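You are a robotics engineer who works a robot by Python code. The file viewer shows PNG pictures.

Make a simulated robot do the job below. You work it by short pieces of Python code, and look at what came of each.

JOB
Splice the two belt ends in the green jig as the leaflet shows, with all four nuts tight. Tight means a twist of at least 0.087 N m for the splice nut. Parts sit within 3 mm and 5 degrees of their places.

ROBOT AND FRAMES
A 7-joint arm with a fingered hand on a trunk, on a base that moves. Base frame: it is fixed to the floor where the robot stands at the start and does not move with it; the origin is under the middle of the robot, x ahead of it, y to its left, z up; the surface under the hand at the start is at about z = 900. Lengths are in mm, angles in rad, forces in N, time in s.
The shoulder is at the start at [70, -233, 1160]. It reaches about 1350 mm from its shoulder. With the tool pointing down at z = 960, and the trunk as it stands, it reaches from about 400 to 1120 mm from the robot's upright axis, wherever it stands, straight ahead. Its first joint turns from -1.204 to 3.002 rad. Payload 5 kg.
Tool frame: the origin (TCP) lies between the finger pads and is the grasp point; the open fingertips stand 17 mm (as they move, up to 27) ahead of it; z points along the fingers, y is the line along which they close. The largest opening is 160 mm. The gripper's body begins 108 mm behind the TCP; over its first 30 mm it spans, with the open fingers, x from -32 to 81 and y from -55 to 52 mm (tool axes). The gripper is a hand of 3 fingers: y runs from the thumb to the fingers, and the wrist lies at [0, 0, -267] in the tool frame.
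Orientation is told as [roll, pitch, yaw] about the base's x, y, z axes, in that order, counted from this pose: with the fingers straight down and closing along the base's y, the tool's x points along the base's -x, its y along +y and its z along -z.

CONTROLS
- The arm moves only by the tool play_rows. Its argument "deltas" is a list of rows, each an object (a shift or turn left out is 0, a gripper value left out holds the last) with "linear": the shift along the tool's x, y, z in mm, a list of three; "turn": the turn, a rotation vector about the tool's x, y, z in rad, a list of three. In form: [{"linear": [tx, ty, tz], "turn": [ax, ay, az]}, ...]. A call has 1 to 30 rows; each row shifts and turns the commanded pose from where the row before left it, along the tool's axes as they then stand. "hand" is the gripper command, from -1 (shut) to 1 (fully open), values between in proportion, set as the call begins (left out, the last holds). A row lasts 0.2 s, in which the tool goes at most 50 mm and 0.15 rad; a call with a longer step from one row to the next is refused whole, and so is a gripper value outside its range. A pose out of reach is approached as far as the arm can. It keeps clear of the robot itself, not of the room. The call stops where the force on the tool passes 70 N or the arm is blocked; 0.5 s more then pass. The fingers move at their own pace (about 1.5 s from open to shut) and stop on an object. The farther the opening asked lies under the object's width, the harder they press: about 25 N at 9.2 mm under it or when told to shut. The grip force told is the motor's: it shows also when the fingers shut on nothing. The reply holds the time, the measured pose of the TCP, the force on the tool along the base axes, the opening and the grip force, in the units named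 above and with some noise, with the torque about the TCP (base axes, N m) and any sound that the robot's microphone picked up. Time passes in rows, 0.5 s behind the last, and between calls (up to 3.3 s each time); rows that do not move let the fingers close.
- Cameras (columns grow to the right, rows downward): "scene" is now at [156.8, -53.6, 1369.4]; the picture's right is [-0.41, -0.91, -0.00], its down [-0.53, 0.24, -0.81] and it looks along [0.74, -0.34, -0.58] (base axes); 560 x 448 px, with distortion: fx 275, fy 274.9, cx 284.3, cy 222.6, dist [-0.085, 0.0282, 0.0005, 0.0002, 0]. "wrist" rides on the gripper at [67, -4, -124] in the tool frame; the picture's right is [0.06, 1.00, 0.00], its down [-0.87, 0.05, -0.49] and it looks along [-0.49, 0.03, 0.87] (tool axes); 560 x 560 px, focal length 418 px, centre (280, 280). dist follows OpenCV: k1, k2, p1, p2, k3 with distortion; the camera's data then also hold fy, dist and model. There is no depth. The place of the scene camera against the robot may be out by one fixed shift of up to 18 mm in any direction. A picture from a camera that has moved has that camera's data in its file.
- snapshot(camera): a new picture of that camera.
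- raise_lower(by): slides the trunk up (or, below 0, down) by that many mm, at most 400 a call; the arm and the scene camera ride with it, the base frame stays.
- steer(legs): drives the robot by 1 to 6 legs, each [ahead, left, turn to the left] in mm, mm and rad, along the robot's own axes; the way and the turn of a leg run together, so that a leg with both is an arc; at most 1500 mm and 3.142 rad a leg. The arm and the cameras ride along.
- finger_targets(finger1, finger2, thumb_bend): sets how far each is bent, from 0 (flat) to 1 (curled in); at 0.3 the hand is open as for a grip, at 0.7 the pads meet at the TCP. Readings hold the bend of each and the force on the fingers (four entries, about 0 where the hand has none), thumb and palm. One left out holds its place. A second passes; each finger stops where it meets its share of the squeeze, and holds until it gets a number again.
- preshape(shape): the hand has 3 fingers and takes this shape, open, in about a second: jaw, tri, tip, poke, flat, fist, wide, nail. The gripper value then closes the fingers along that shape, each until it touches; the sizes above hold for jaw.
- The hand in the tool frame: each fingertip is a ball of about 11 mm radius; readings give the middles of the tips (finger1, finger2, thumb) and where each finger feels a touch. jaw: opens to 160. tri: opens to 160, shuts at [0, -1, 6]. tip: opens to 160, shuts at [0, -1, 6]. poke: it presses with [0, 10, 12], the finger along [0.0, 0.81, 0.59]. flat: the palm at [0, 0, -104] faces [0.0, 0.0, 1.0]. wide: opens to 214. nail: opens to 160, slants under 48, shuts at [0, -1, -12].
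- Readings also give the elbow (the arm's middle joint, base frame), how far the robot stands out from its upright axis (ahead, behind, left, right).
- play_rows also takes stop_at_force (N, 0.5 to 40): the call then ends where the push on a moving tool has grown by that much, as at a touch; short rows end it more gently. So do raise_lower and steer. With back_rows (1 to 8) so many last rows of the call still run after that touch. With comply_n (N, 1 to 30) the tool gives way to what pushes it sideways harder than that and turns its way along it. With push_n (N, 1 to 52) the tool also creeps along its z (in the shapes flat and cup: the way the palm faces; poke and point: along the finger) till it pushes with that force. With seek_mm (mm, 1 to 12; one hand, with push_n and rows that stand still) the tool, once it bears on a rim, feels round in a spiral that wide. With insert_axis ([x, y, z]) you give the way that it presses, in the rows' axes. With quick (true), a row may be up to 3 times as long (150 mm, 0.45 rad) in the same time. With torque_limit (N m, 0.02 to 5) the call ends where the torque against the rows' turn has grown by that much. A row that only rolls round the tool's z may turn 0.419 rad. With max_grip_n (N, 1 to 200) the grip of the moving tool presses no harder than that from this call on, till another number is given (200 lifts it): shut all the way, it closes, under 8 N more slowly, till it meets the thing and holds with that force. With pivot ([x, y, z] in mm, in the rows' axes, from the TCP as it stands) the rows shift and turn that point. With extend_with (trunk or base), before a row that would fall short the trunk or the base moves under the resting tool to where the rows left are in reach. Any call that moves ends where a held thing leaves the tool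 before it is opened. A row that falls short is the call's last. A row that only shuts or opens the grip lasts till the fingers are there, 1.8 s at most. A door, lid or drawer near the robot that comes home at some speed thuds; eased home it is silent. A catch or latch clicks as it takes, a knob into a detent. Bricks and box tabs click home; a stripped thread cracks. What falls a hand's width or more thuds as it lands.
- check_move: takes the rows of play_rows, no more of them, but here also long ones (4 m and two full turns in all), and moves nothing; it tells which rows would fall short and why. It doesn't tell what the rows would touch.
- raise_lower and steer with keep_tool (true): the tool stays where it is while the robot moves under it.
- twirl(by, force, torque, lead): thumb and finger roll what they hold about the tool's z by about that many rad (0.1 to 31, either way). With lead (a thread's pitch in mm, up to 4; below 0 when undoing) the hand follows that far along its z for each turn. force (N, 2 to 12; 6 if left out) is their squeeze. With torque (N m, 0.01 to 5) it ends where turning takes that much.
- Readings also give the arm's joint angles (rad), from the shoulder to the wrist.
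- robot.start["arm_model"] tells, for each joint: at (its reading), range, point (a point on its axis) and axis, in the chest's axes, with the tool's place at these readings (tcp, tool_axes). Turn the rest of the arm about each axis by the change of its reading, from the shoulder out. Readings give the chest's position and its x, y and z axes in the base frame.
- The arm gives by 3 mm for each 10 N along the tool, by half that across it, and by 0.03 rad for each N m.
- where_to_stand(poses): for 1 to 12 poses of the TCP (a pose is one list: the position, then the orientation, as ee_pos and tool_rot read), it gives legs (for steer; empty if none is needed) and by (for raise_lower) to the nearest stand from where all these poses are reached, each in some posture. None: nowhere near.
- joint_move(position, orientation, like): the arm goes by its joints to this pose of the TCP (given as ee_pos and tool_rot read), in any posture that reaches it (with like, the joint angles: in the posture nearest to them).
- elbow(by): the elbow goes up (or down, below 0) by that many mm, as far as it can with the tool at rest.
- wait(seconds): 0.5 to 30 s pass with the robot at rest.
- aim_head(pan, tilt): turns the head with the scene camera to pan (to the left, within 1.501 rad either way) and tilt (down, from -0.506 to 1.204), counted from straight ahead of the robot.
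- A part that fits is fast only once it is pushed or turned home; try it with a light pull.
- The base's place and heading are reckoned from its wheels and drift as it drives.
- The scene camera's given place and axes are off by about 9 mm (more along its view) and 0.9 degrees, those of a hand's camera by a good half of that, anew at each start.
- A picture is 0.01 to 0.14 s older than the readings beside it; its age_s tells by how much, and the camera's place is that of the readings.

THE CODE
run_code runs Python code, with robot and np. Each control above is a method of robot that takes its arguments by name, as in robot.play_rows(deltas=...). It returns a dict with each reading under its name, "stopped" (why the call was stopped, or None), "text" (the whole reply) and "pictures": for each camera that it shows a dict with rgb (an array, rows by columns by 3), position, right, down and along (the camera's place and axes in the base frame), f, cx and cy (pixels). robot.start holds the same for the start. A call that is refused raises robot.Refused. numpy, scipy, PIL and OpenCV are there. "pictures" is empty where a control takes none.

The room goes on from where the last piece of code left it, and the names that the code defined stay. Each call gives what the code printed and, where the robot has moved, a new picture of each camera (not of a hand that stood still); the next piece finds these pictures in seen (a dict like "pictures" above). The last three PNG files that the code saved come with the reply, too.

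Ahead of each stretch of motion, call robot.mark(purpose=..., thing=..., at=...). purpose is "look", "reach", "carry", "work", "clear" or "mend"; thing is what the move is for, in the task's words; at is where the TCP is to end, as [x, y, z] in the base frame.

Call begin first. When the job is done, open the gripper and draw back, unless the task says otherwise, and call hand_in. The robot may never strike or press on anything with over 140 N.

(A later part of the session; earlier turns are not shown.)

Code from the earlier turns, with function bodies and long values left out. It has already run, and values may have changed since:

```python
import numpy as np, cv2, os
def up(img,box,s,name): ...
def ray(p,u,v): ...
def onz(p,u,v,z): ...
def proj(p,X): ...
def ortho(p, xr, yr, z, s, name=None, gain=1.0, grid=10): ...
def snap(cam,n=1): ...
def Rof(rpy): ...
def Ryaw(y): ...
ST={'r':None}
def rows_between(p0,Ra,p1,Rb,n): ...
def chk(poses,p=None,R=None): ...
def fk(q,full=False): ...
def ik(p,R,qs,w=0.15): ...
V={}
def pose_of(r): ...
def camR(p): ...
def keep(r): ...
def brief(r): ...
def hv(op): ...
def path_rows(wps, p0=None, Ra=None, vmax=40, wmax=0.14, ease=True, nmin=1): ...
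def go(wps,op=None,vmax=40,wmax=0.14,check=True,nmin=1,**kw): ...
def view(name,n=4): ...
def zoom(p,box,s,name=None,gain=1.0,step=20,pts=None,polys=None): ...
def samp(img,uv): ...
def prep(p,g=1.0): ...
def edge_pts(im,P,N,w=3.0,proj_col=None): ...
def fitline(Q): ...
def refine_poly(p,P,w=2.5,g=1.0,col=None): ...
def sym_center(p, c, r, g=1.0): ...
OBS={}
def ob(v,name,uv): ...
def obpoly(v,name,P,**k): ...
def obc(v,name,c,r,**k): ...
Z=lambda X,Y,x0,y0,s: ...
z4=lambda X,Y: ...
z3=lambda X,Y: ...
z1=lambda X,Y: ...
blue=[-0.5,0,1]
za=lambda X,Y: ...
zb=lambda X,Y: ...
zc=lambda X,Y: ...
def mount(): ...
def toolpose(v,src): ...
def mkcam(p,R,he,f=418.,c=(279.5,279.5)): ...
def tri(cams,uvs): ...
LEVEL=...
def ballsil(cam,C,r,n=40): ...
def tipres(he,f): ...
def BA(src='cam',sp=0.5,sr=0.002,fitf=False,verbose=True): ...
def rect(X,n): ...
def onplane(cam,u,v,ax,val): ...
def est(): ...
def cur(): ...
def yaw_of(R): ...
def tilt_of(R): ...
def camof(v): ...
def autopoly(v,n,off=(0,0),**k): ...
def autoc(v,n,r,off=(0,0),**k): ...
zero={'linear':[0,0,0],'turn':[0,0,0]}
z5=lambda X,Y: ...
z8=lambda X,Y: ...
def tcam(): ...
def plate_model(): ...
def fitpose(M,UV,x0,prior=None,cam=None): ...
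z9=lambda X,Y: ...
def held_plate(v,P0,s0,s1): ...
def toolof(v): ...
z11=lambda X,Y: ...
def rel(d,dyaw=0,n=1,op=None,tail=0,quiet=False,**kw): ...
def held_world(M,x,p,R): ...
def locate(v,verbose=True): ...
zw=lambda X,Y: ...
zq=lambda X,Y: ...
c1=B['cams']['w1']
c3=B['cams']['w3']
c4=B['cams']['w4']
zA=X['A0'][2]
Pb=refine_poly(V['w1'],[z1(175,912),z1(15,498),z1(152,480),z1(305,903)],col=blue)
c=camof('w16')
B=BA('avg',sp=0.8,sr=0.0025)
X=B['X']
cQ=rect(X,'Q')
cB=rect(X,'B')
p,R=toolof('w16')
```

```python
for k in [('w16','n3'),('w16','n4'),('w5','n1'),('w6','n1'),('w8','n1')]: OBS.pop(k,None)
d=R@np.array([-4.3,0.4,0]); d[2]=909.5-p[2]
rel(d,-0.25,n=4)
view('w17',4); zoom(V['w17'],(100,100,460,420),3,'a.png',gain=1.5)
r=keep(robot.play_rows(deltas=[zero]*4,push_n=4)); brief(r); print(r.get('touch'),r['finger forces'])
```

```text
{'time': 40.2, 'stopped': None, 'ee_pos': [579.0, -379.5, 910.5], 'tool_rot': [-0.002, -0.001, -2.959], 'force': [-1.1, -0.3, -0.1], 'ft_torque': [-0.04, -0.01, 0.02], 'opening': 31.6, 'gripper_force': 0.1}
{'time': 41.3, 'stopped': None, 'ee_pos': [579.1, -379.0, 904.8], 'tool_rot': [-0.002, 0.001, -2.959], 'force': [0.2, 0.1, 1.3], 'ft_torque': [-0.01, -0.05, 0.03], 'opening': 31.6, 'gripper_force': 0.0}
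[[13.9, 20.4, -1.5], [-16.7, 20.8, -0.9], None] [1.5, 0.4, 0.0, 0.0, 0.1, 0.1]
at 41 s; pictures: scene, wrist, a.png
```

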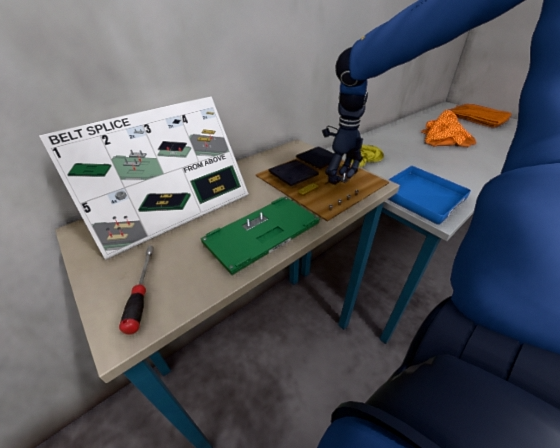

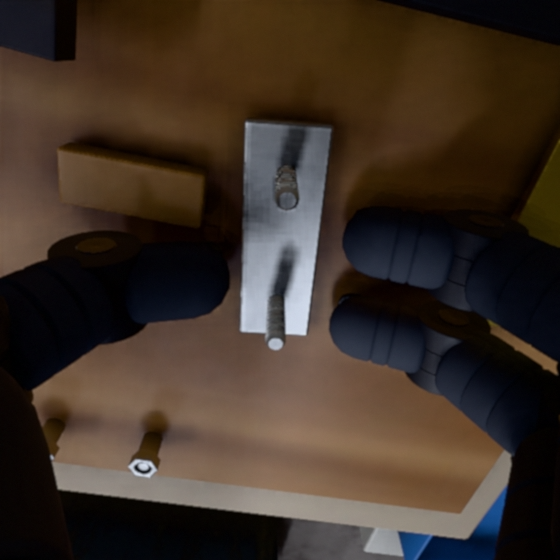

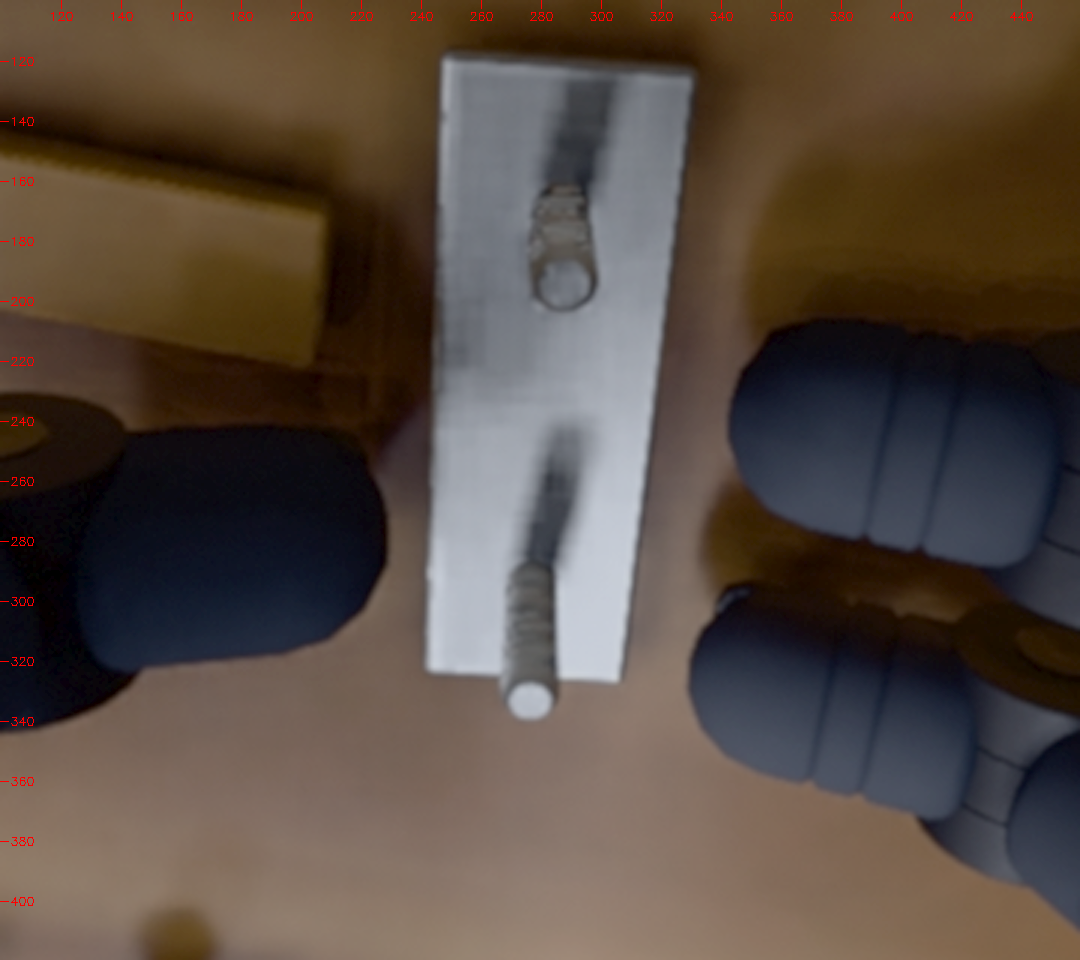

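```python
r=keep(robot.play_rows(deltas=[zero]*4,hand=-1,push_n=4)); brief(r); print(r.get('touch'),r['finger forces'])
robot.mark(purpose='carry',thing='second stud plate',at=[491,-16,915])
r=keep(robot.play_rows(deltas=[{'linear':[0,0,-d]} for d in (1.5,2,2.5,3,4,5,5,4)])); print(r['text'])
view('w18',8)
zoom(V['w18'],(180,90,400,380),3.5,'a.png',gain=1.8)
```

```text
{'time': 43.3, 'stopped': None, 'ee_pos': [578.0, -378.8, 903.9], 'tool_rot': [-0.004, 0.001, -2.959], 'force': [-1.6, 1.9, 2.7], 'ft_torque': [0.03, 0.0, 0.01], 'opening': 18.7, 'gripper_force': 4.7}
[[15.1, 9.8, -6.8], [-14.5, 10.0, -7.4], [-0.2, -14.1, -6.8]] [1.7, 1.7, 0.0, 0.0, 4.7, 0.1]
time: 45.2
ee_pos: [578.8, -379.8, 930.3]
tool_rot: [0.0, 0.003, -2.96]
force: [-0.7, 0.3, -0.2]
ft_torque: [0.0, 0.02, 0.01]
opening: 14.0
gripper_force: 16.4
shape: nail
bend: [0.72, 0.72, 0.56]
finger forces: [6.2, 6.4, 0.0, 0.0, 12.5, 0.1]
fingertips: [[15.4, 17.0, -11.4], [-15.2, 17.0, -12.4], [0.0, -21.9, -13.0]]
touch: [[14.0, 9.8, -2.0], [-14.9, 10.2, -2.8], [0.0, -13.7, -1.0]]
joint angles: [-0.37, 2.295, -0.122, 1.731, -0.876, 0.562, -2.855]
elbow: [181.4, -317.3, 1493.4]
joints allow a turn about the tool's z of: [5.934, -0.175]
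trunk travel left (down, up): [-551.0, 389.0]
robot x, y, heading: [-61.3, 343.5, -0.001]
stands out: [726.0, 280.0, 280.0, 806.0]
chest position: [-55.1, 333.7, 1161.2]
chest axes: [[1.0, 0.0017, -0.0031], [-0.0016, 1.0, 0.0059], [0.0031, -0.0059, 1.0]]
head pan, tilt: [-0.681, 0.682]
at 45 s; pictures: scene, wrist, a.png
```

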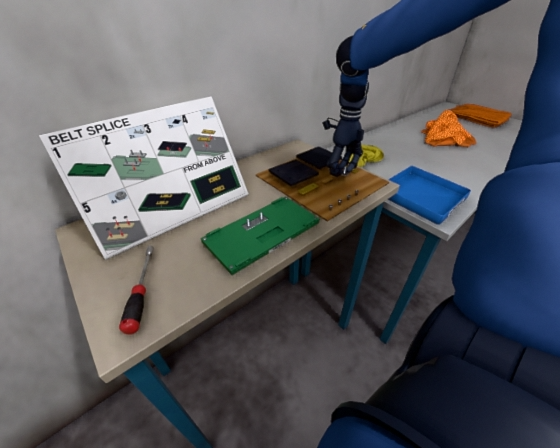

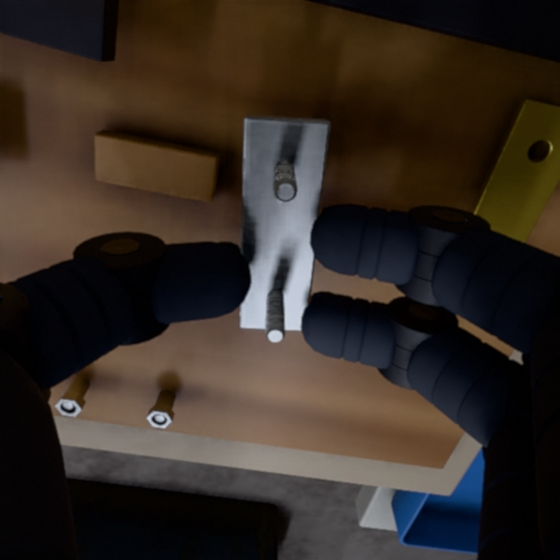

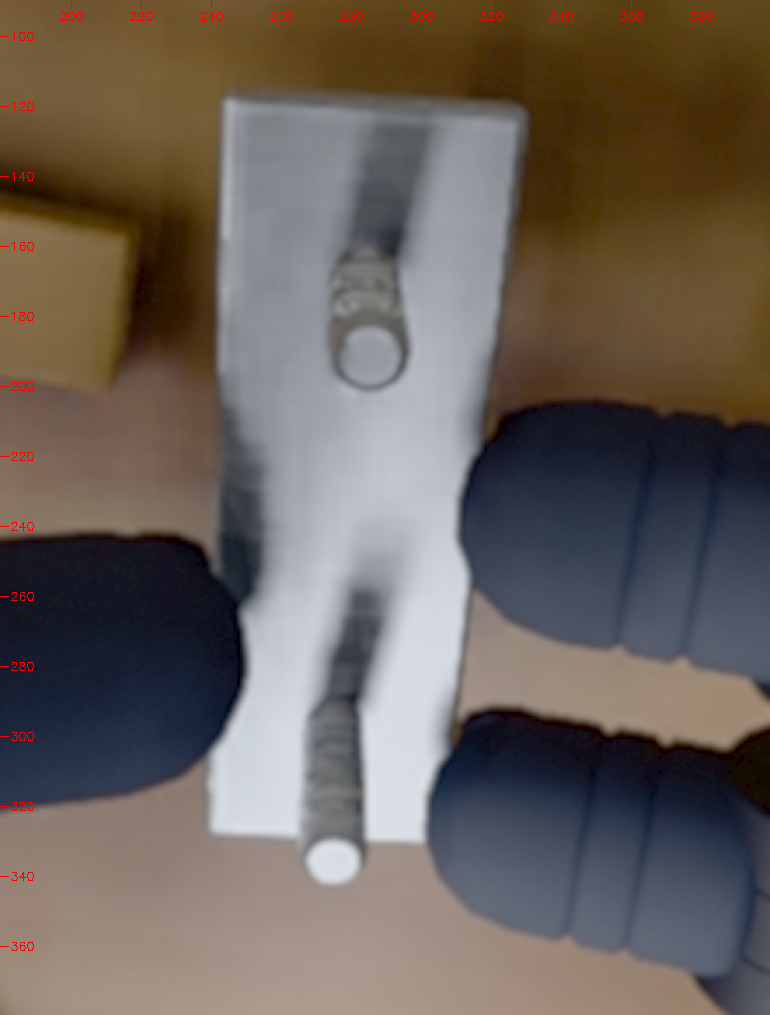

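```python
zr=lambda X,Y:Z(X,Y,180,90,3.5)
UV=np.array([zr(221,99),zr(526,119),zr(434,843),zr(208,832),zr(369,355),zr(333,861)])
xB=fitpose(plate_model(),UV,[8,-1,-3,0,0,0])
ct=tcam()
zoom(V['w8'],(0,200,280,420),4,'a.png',gain=3)
zoom(V['w18'],(0,200,280,420),4,'b.png',gain=3)
for uv in [(119,246),(143,247),(5,297),(72,250),(165,246)]: print(uv,onplane(ct,*uv,0,13).round(1))
print(X['tP0'] if 'tP0' in X else None)
```

```text
pose [ 9.79 -1.96 -0.98] [ 0.93 -1.82  0.16] res [ 1.1 -0.3 -1.6 -0.2  1.1  0.1 -0.6  0.3  0.1  0.7 -0.2 -0.4]
(119, 246) [ 13.  -45.  -20.4]
(143, 247) [ 13.  -38.7 -20.2]
(5, 297) [ 13.  -59.6 -48.1]
(72, 250) [ 13.  -55.8 -24.4]
(165, 246) [ 13.  -33.1 -18.8]
None
at 45 s; pictures: a.png, b.png
```

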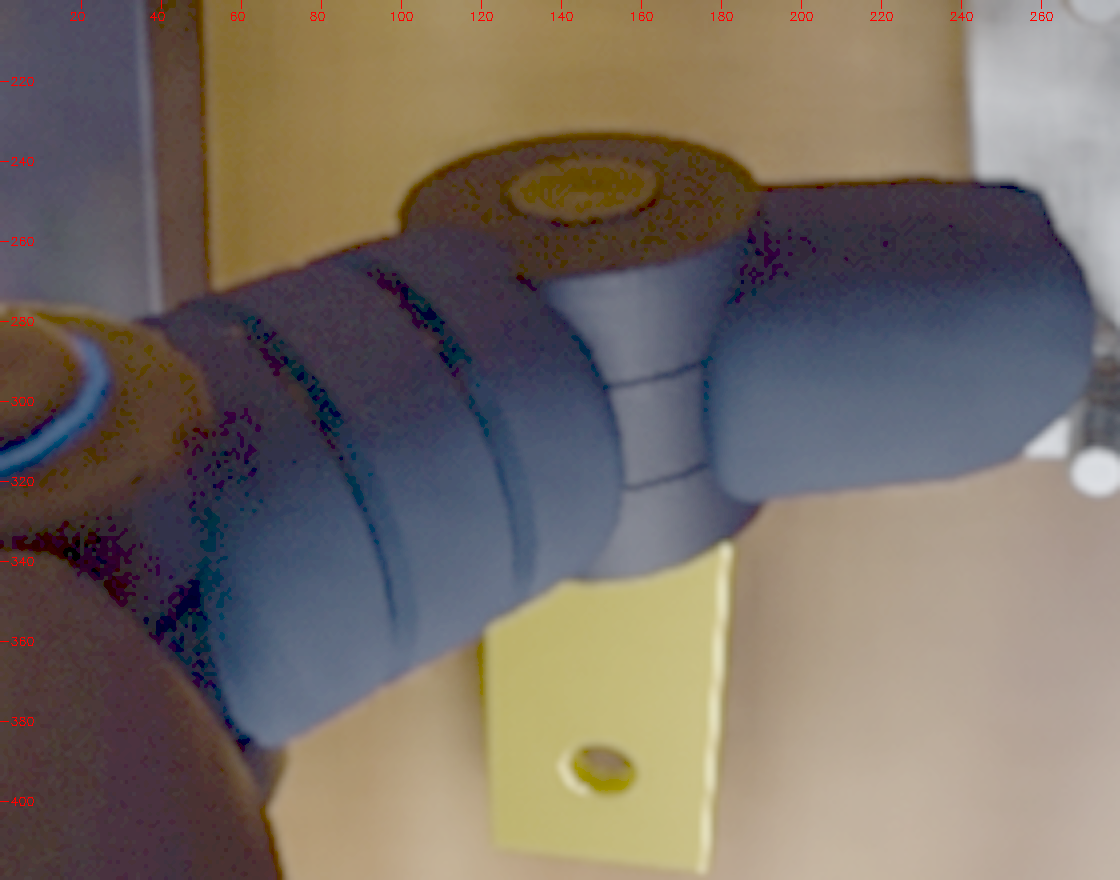

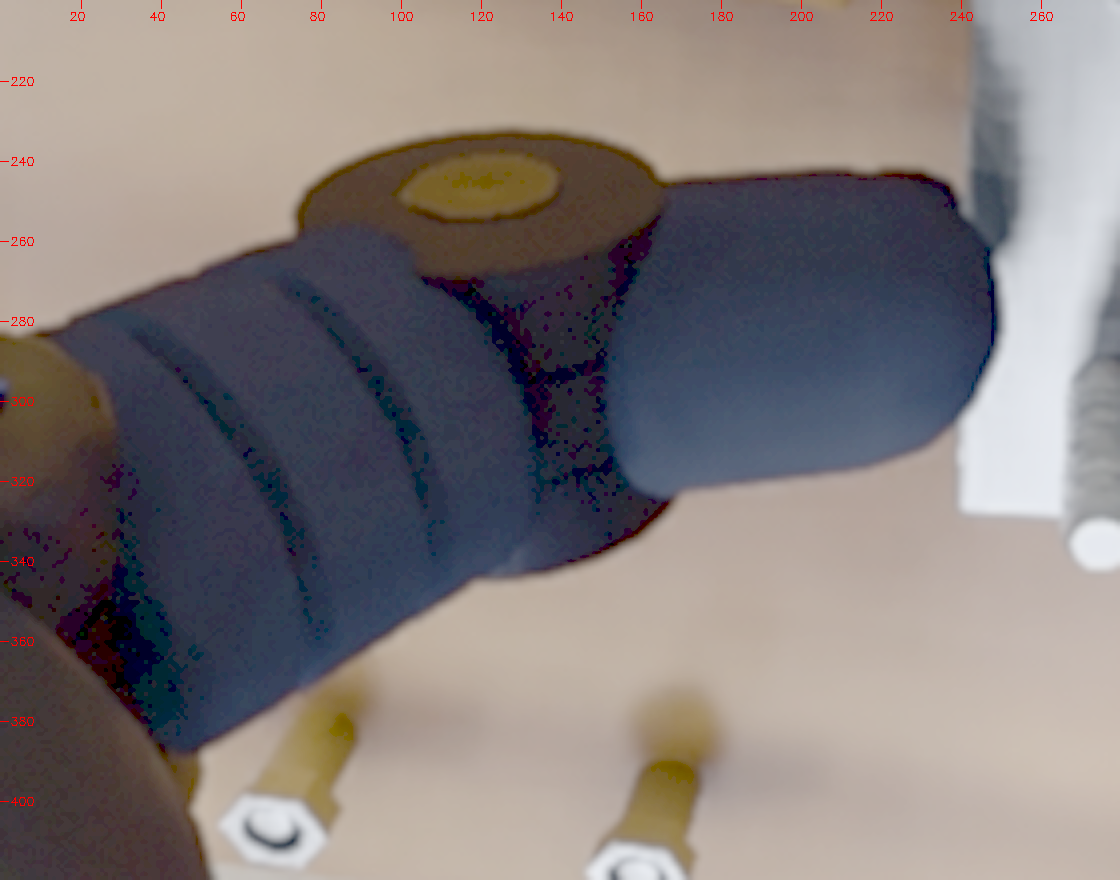

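```python
Rt=Ryaw(np.radians(92.45+0.15)); tgt=cQ-Rt@xB[:3]; print(tgt)
go([([575,-370,958],184),([tgt[0]+3,tgt[1]-25,958],97),([tgt[0],tgt[1],932],92.6)],vmax=35)
view('w19',12); print(ST['r'].get('touch'))
c=camof('w19')
zoom(V['w19'],(225,95,345,165),9,'a.png',gain=2,step=10,pts=proj(c,np.array([X['Q0'],X['Q1']])))
zoom(V['w19'],(0,80,160,260),6,'b.png',gain=2,step=10,pts=proj(c,np.array([X['P0'],X['P1']])))
zoom(V['w19'],(0,400,320,500),4,'c.png',gain=2,step=10,pts=proj(c,np.array([X['j2'],X['j3'],X['J2'],X['J3']])))
```

```text
[492.41759051 -15.41403484 914.15538891]
{'time': 48.4, 'stopped': None, 'ee_pos': [491.8, -15.0, 931.6], 'tool_rot': [0.002, 0.004, 1.616], 'force': [0.0, -0.9, -0.3], 'ft_torque': [-0.01, 0.02, 0.01], 'opening': 12.5, 'gripper_force': 23.8}
[[15.5, 10.0, -1.9], [-14.8, 9.9, -0.8], [0.2, -13.5, -1.4]]
at 48 s; pictures: scene, wrist, a.png, b.png, c.png
```

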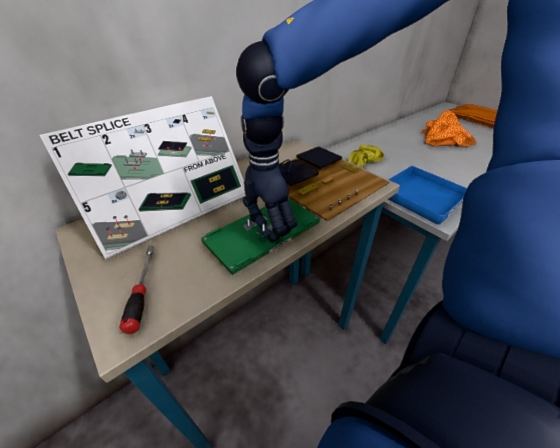

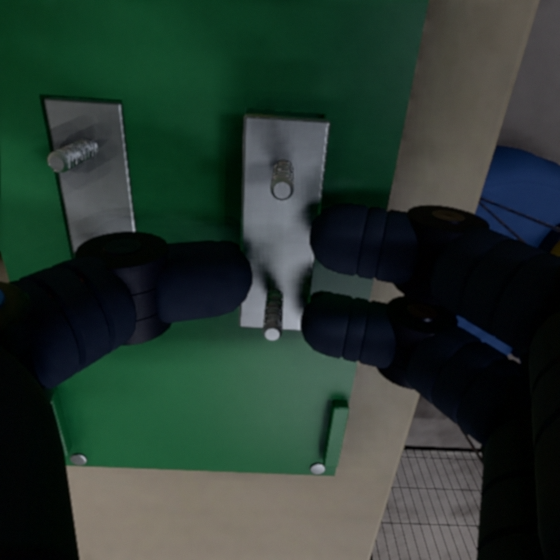

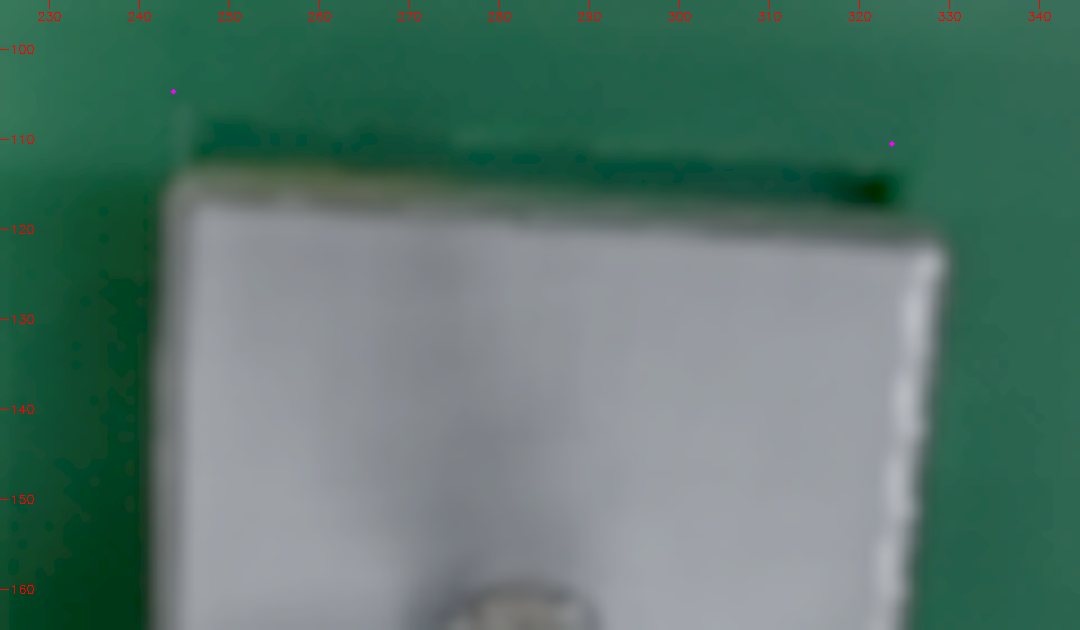

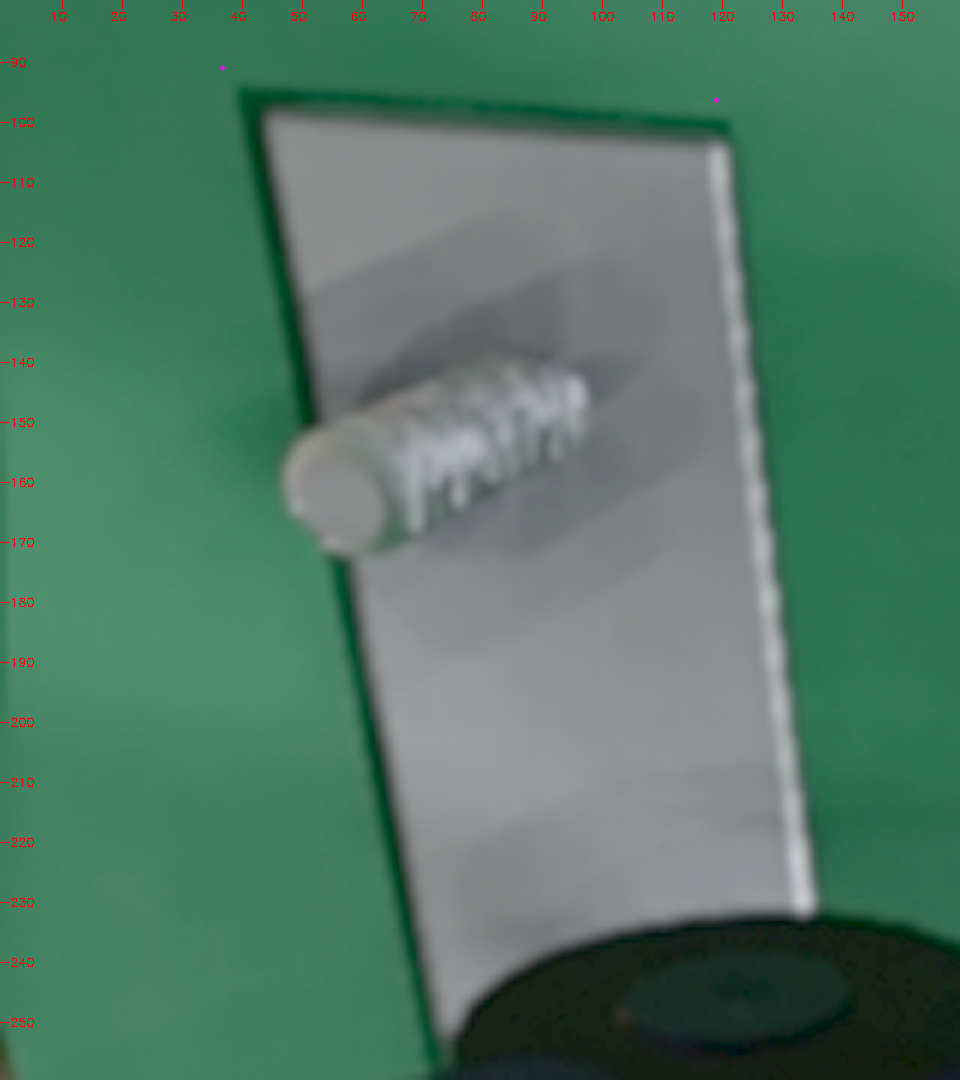

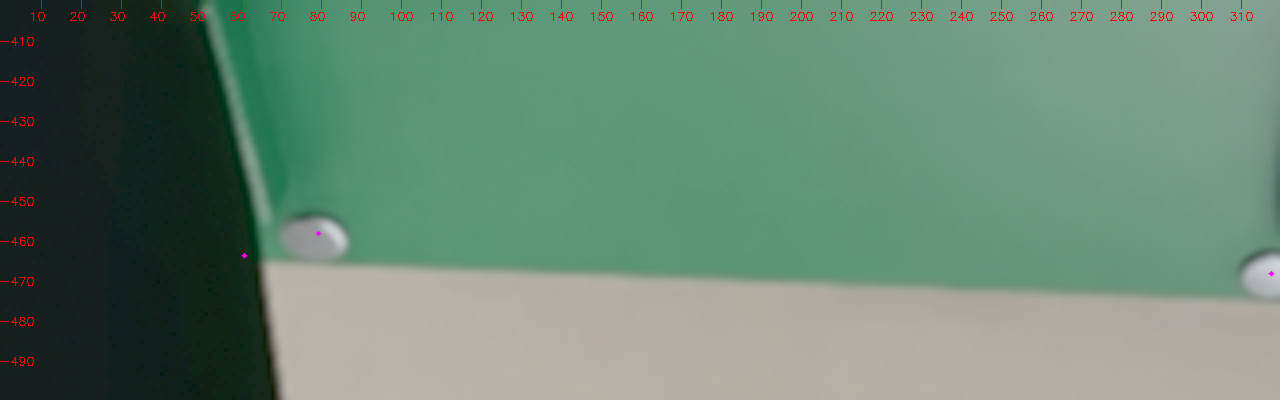

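```python
ob('w19','P0',Z(238,88,0,80,6)); ob('w19','P1',Z(731,121,0,80,6)); ob('w19','Q0',Z(192,116,225,95,9)); ob('w19','Q1',Z(912,172,225,95,9))
ob('w19','j3',Z(314,237,0,400,4)); autoc('w19','j2',8); ob('w19','tP0',Z(335,497,0,80,6))
B=BA('avg',sp=0.8,sr=0.0025,verbose=False); X=B['X']; cP=rect(X,'P'); cQ=rect(X,'Q'); print(X['tP0'],X['tP1'],B['D']['w19'])
p,R=toolof('w19'); print(p,yaw_of(R),tilt_of(R))
zoom(V['w19'],(180,90,400,380),3.5,'a.png',gain=1.8)
UV=np.array([Z(175,193,225,95,9),Z(946,245,225,95,9),(303.3,330.3),(239.3,327.3),sym_center(V['w19'],(282,189),7),sym_center(V['w19'],(272,334),6.5)])
xB=fitpose(plate_model(),UV,xB)
Pw=held_world(plate_model(),xB,p,R); h=rect({'h%d'%i:Pw[i] for i in range(4)},'h'); print(Pw.round(1),cQ-h)
```

```text
w19 j2 [318.1 468.6] [0.7 0.6]
avg cost 47.7 he [-4.46 -1.65  0.76] [0.0065 0.0017 0.0003] sd [0.48 0.42 0.87] [0.0018 0.002  0.0019] f 418.0
P [558.09 -21.76 914.24] L 70.9 W 24.8 yaw 92.44
Q [494.38 -24.62 914.23] L 71.0 W 25.0 yaw 92.53
[558.77998534 -42.4284475  937.46855407] [ 5.56870828e+02 -4.27271790e-01  9.37468554e+02] [ 3.83372935e-01 -6.56657868e-01 -1.24562654e-01 -2.45169181e-04
  1.42399827e-03  7.81815369e-04]
[492.22891829 -15.24333388 931.9844501 ] 92.6255821407818 [0.00355691 0.00358667]
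pose [10.08 -1.86 -1.04] [-1.38 -1.55  0.08] res [ 0.1 -0.2 -0.6  0.3  1.9  0.5 -0.6 -1.   0.3 -0.  -0.1  0.2]
h [494.55 -25.22 933.06] L 69.9 W 23.6 yaw 92.52
[[507.9 -59.6 931.9]
 [484.3 -60.7 932.6]
 [481.2   9.2 934.2]
 [504.8  10.2 933.6]
 [496.2 -47.  955.7]
 [494.3  -4.5 956.7]] [ -0.1732092    0.60080838 -18.82953789]
at 48 s; pictures: a.png
```

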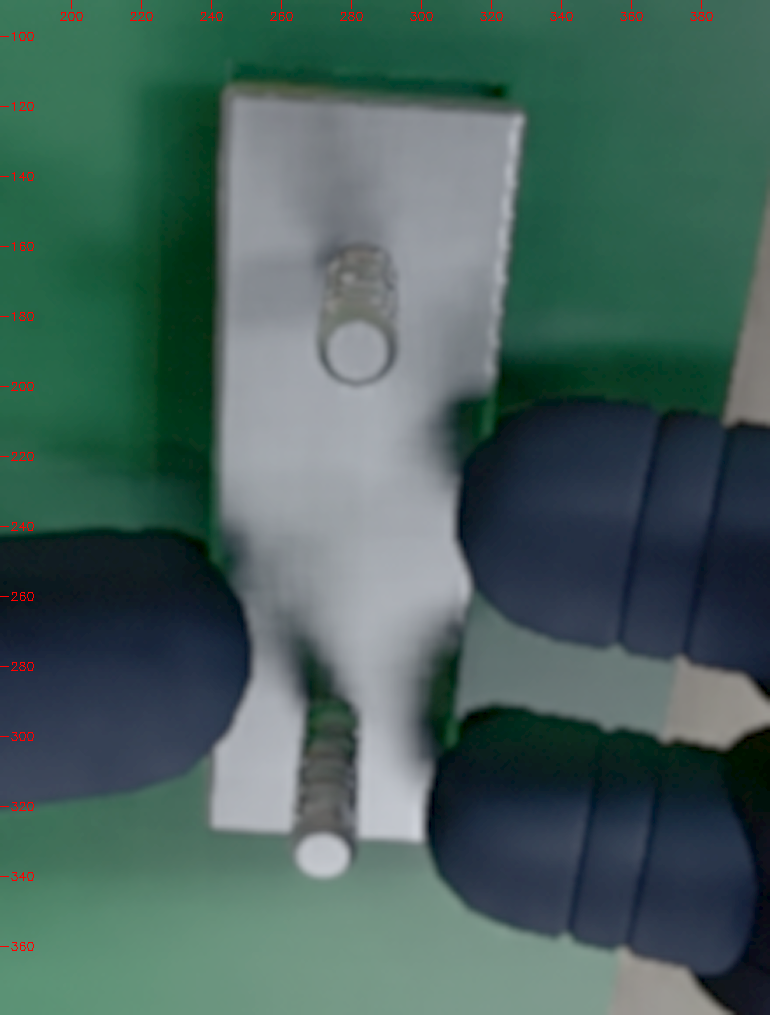

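```python
rel([-0.17,0.5,-12.5],0,n=3)
view('w20',12)
c=camof('w20')
zoom(V['w20'],(225,95,345,165),9,'a.png',gain=2,step=10,pts=proj(c,np.array([X['Q0'],X['Q1']])))
zoom(V['w20'],(0,80,160,260),6,'b.png',gain=2,step=10,pts=proj(c,np.array([X['P0'],X['P1'],X['tP0']])))
```

```text
{'time': 49.4, 'stopped': None, 'ee_pos': [492.3, -15.6, 918.4], 'tool_rot': [0.004, 0.001, 1.62], 'force': [-0.5, 0.4, -0.3], 'ft_torque': [-0.01, -0.01, -0.01], 'opening': 12.5, 'gripper_force': 24.3}
at 49 s; pictures: scene, wrist, a.png, b.png
```

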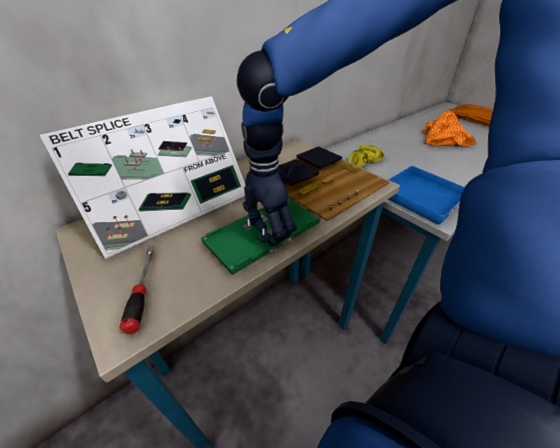

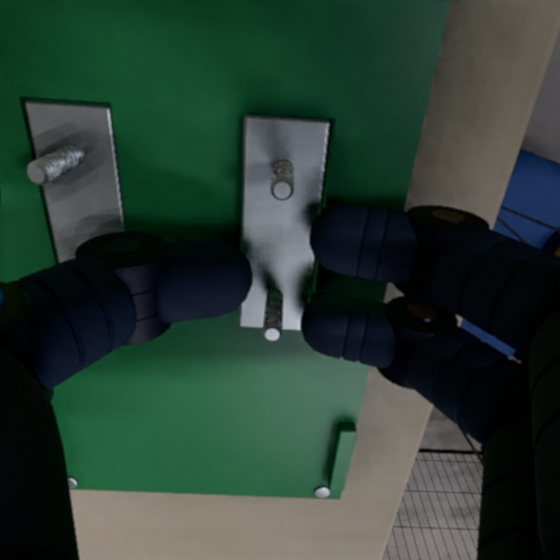

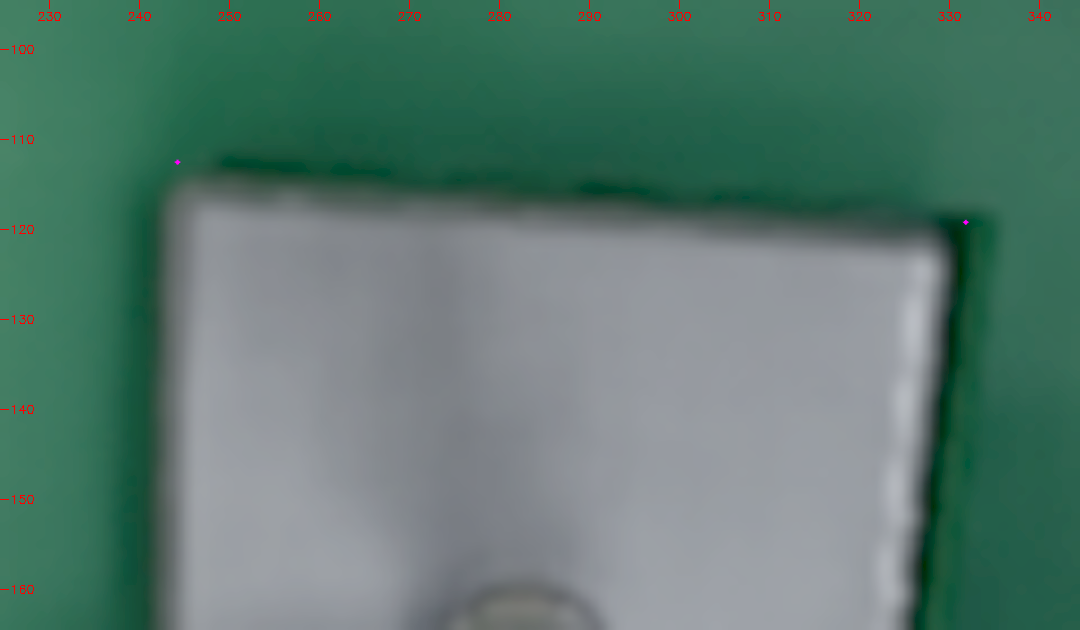

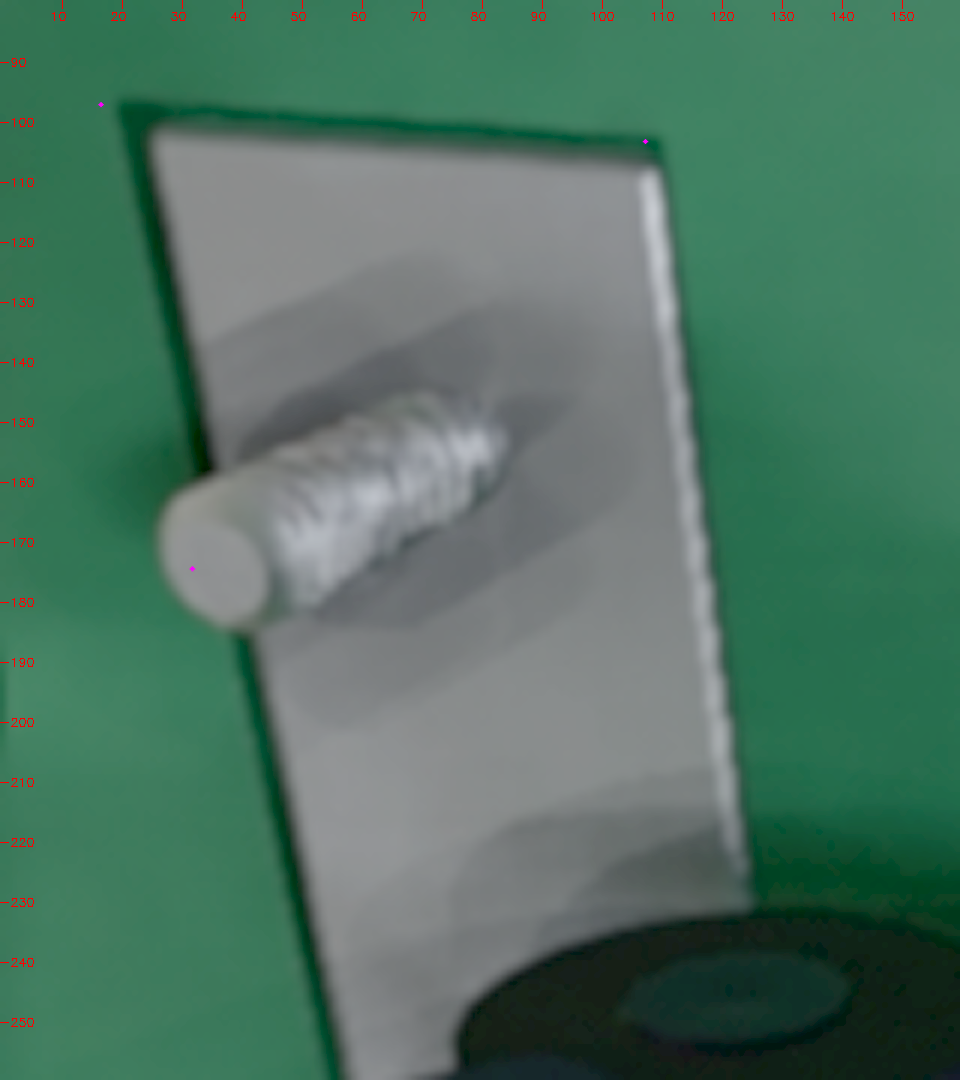

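```python
ob('w20','P0',Z(117,100,0,80,6)); ob('w20','P1',Z(662,140,0,80,6)); ob('w20','Q0',Z(213,152,225,95,9)); ob('w20','Q1',Z(998,213,225,95,9))
autoc('w20','j2',8); ob('w20','tP0',Z(215,574,0,80,6))
p,R=locate('w20')
Pw=held_world(plate_model(),xB,p,R); h=rect({'h%d'%i:Pw[i] for i in range(4)},'h'); print(Pw.round(1),cQ-h,[ (X['Q%d'%i]-Pw[i]).round(2) for i in range(4)])
```

```text
w20 j2 [338.3 491. ] [18.2 -1.3]
locate w20 [ 1.38  0.6  -0.37] [ 0.0026  0.001  -0.0071] res {'P0': [0.1, 1.2], 'P1': [0.3, -0.0], 'Q0': [-0.3, -0.1], 'Q1': [0.6, -0.9], 'j2': [-13.3, 0.5], 'tP0': [0.0, -0.2]} 
 tool [493.89 -14.39 918.28] 92.34 [ 0.0049 -0.002 ]
h [496.17 -24.39 919.3 ] L 69.9 W 23.6 yaw 92.23
[[509.3 -58.8 917.9]
 [485.7 -59.8 918.6]
 [483.   10.1 920.7]
 [506.6  11.  920. ]
 [497.7 -46.3 941.9]
 [496.   -3.8 943.1]] [-1.79160889 -0.23603887 -5.0660743 ] [array([-0.8 , -0.78, -3.72]), array([-2.37, -0.85, -4.39]), array([-2.59,  0.23, -6.42]), array([-1.41,  0.45, -5.73])]
at 49 s; pictures: none, as the robot has not moved
```

```python
obc('w20','j2',(322,492.5),7)
p,R=locate('w20')
Pw=held_world(plate_model(),xB,p,R); h=rect({'h%d'%i:Pw[i] for i in range(4)},'h'); print(cQ-h)
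d=cQ-h
rel([d[0]*0.9,d[1]*0.7,-0.3],0,n=1)
view('w21',12)
c=camof('w21')
zoom(V['w21'],(225,95,345,165),9,'a.png',gain=2,step=10)
zoom(V['w21'],(0,80,160,260),6,'b.png',gain=2,step=10)
```

```text
w20 j2 [323. 492.] [ 1.  -0.5]
locate w20 [ 1.12  0.35 -0.29] [ 0.0014  0.0013 -0.0018] res {'P0': [0.1, 0.5], 'P1': [0.3, -0.2], 'Q0': [-0.4, 0.4], 'Q1': [0.3, 0.2], 'j2': [0.0, -0.0], 'tP0': [-0.3, -0.9]} 
 tool [493.63 -14.64 918.36] 92.65 [ 0.0052 -0.0009]
h [495.96 -24.62 919.39] L 69.9 W 23.6 yaw 92.54
[-1.58187858e+00 -2.03508195e-03 -5.15750543e+00]
{'time': 50.1, 'stopped': None, 'ee_pos': [491.4, -15.0, 917.9], 'tool_rot': [0.002, 0.001, 1.62], 'force': [-1.7, 0.1, -1.0], 'ft_torque': [0.0, 0.01, 0.01], 'opening': 12.5, 'gripper_force': 23.5}
at 50 s; pictures: scene, wrist, a.png, b.png
```

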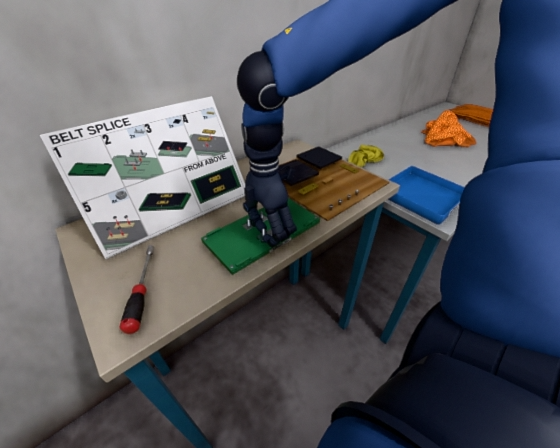

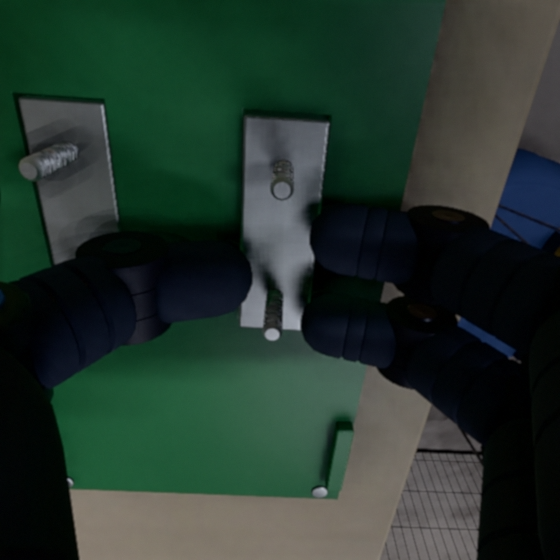

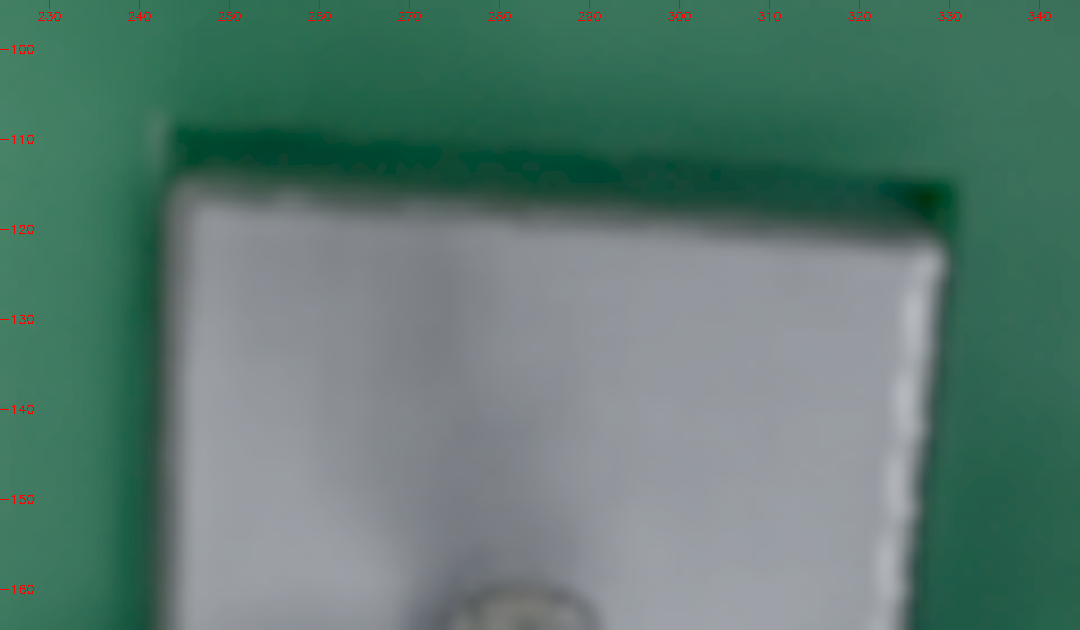

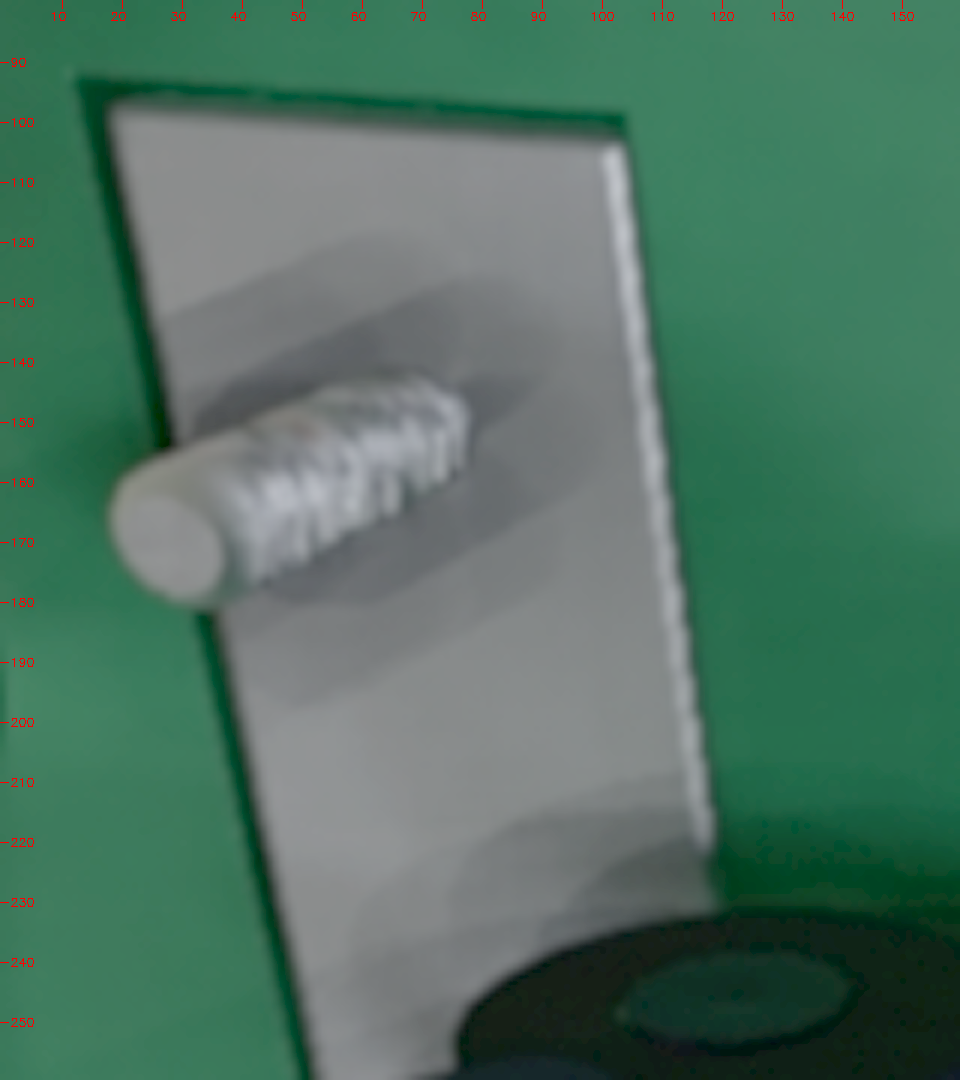

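```python
p,R=est()
rows=[{'linear':(R.T@np.array([0,-0.8,-0.6])).tolist()}]+[{'linear':[0,0,1.0]}]*6
r=keep(robot.play_rows(deltas=rows,stop_at_force=3)); print(r['text'])
view('w22',8)
zoom(V['w22'],(190,90,370,350),4,'a.png',gain=2,step=10)
```

```text
time: 51.3
ee_pos: [492.2, -15.6, 916.5]
tool_rot: [0.002, -0.001, 1.618]
force: [-1.2, 1.9, -0.8]
ft_torque: [0.04, -0.01, -0.03]
opening: 12.5
gripper_force: 24.5
shape: nail
bend: [0.72, 0.72, 0.56]
finger forces: [10.1, 10.9, 0.0, 0.0, 20.8, 0.0]
fingertips: [[15.4, 17.0, -11.4], [-15.5, 17.8, -10.7], [-0.2, -21.1, -11.6]]
touch: [[14.8, 9.9, -1.6], [-14.8, 9.9, -1.8], [-1.0, -13.9, -0.7]]
joint angles: [-0.494, 2.344, 0.419, 2.33, -0.953, 0.326, -0.396]
elbow: [233.0, -283.6, 1499.2]
joints allow a turn about the tool's z of: [3.316, -2.618]
trunk travel left (down, up): [-550.0, 390.0]
robot x, y, heading: [-61.3, 343.6, -0.001]
stands out: [637.0, 280.0, 280.0, 729.0]
chest position: [-55.9, 335.9, 1159.6]
chest axes: [[1.0, 0.0017, -0.0031], [-0.0016, 1.0, 0.0045], [0.0031, -0.0045, 1.0]]
head pan, tilt: [-0.681, 0.682]
stopped in row 4: the force on the tool changed by as much as was asked; the commanded pose now lies on the row's line, as far along as the tool got
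at 51 s; pictures: scene, wrist, a.png
```

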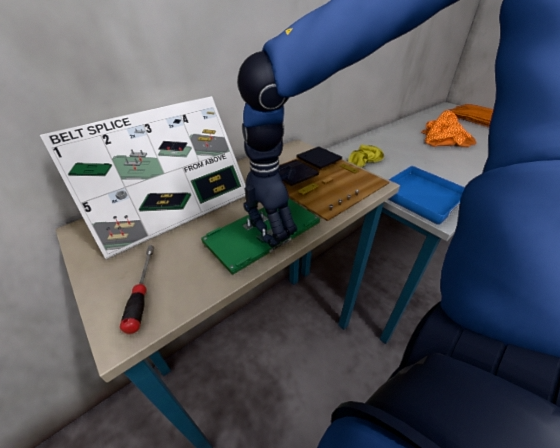

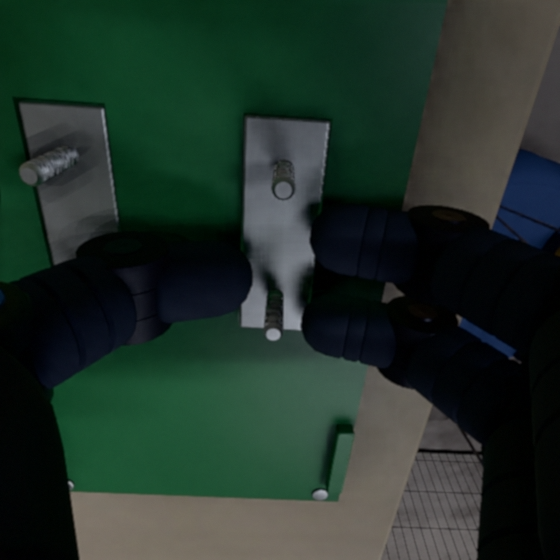

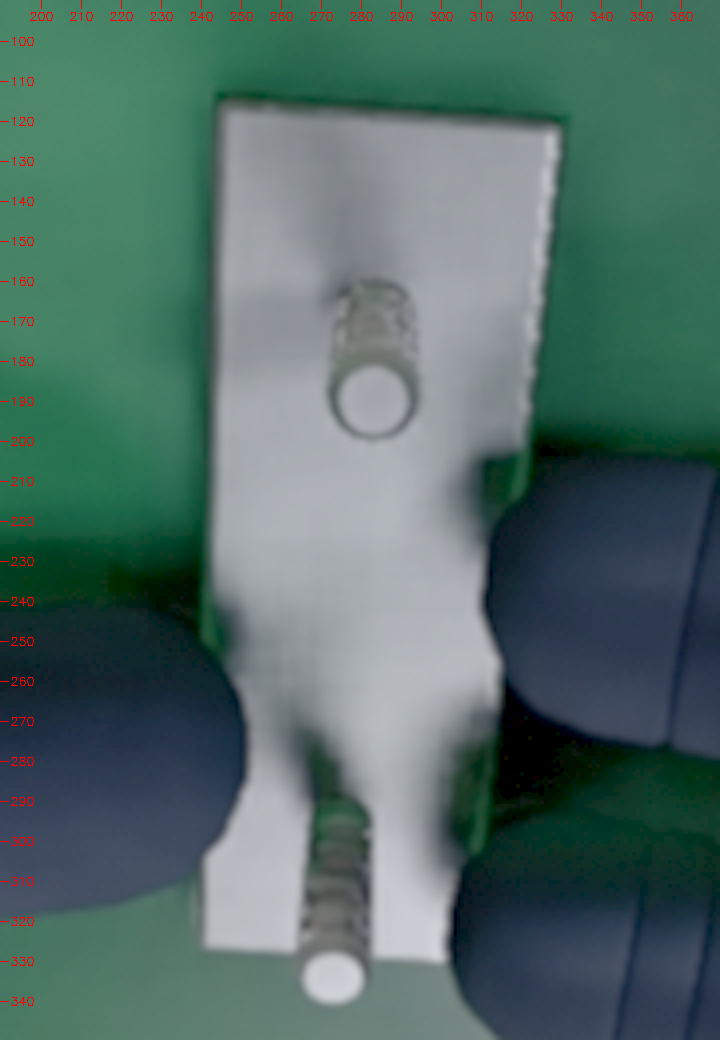

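```python
r=keep(robot.play_rows(deltas=[zero]*4,push_n=3)); print(r['text'])
view('w23',8)
zoom(V['w23'],(190,90,370,350),4,'a.png',gain=2,step=10)
```

```text
time: 52.3
ee_pos: [491.5, -14.9, 915.4]
tool_rot: [0.002, 0.001, 1.62]
force: [-1.7, 3.6, 1.6]
mean force: [0.04, 3.62, 0.86]
ft_torque: [-0.03, 0.06, -0.01]
opening: 12.5
gripper_force: 23.5
shape: nail
bend: [0.72, 0.72, 0.56]
finger forces: [11.3, 10.9, 0.1, 0.2, 23.1, 0.0]
fingertips: [[15.4, 17.0, -11.4], [-15.5, 17.8, -10.7], [-0.2, -21.1, -11.6]]
touch: [[16.1, 9.7, -0.8], [-15.8, 9.7, -1.6], [-1.0, -14.0, -0.7]]
joint angles: [-0.499, 2.346, 0.417, 2.33, -0.951, 0.321, -0.396]
elbow: [234.5, -284.0, 1500.3]
joints allow a turn about the tool's z of: [3.316, -2.618]
trunk travel left (down, up): [-550.0, 390.0]
robot x, y, heading: [-61.3, 343.6, -0.001]
stands out: [637.0, 280.0, 280.0, 728.0]
chest position: [-55.4, 335.7, 1160.2]
chest axes: [[1.0, 0.0017, -0.003], [-0.0017, 1.0, 0.0043], [0.003, -0.0043, 1.0]]
head pan, tilt: [-0.681, 0.682]
at 52 s; pictures: scene, wrist, a.png
```

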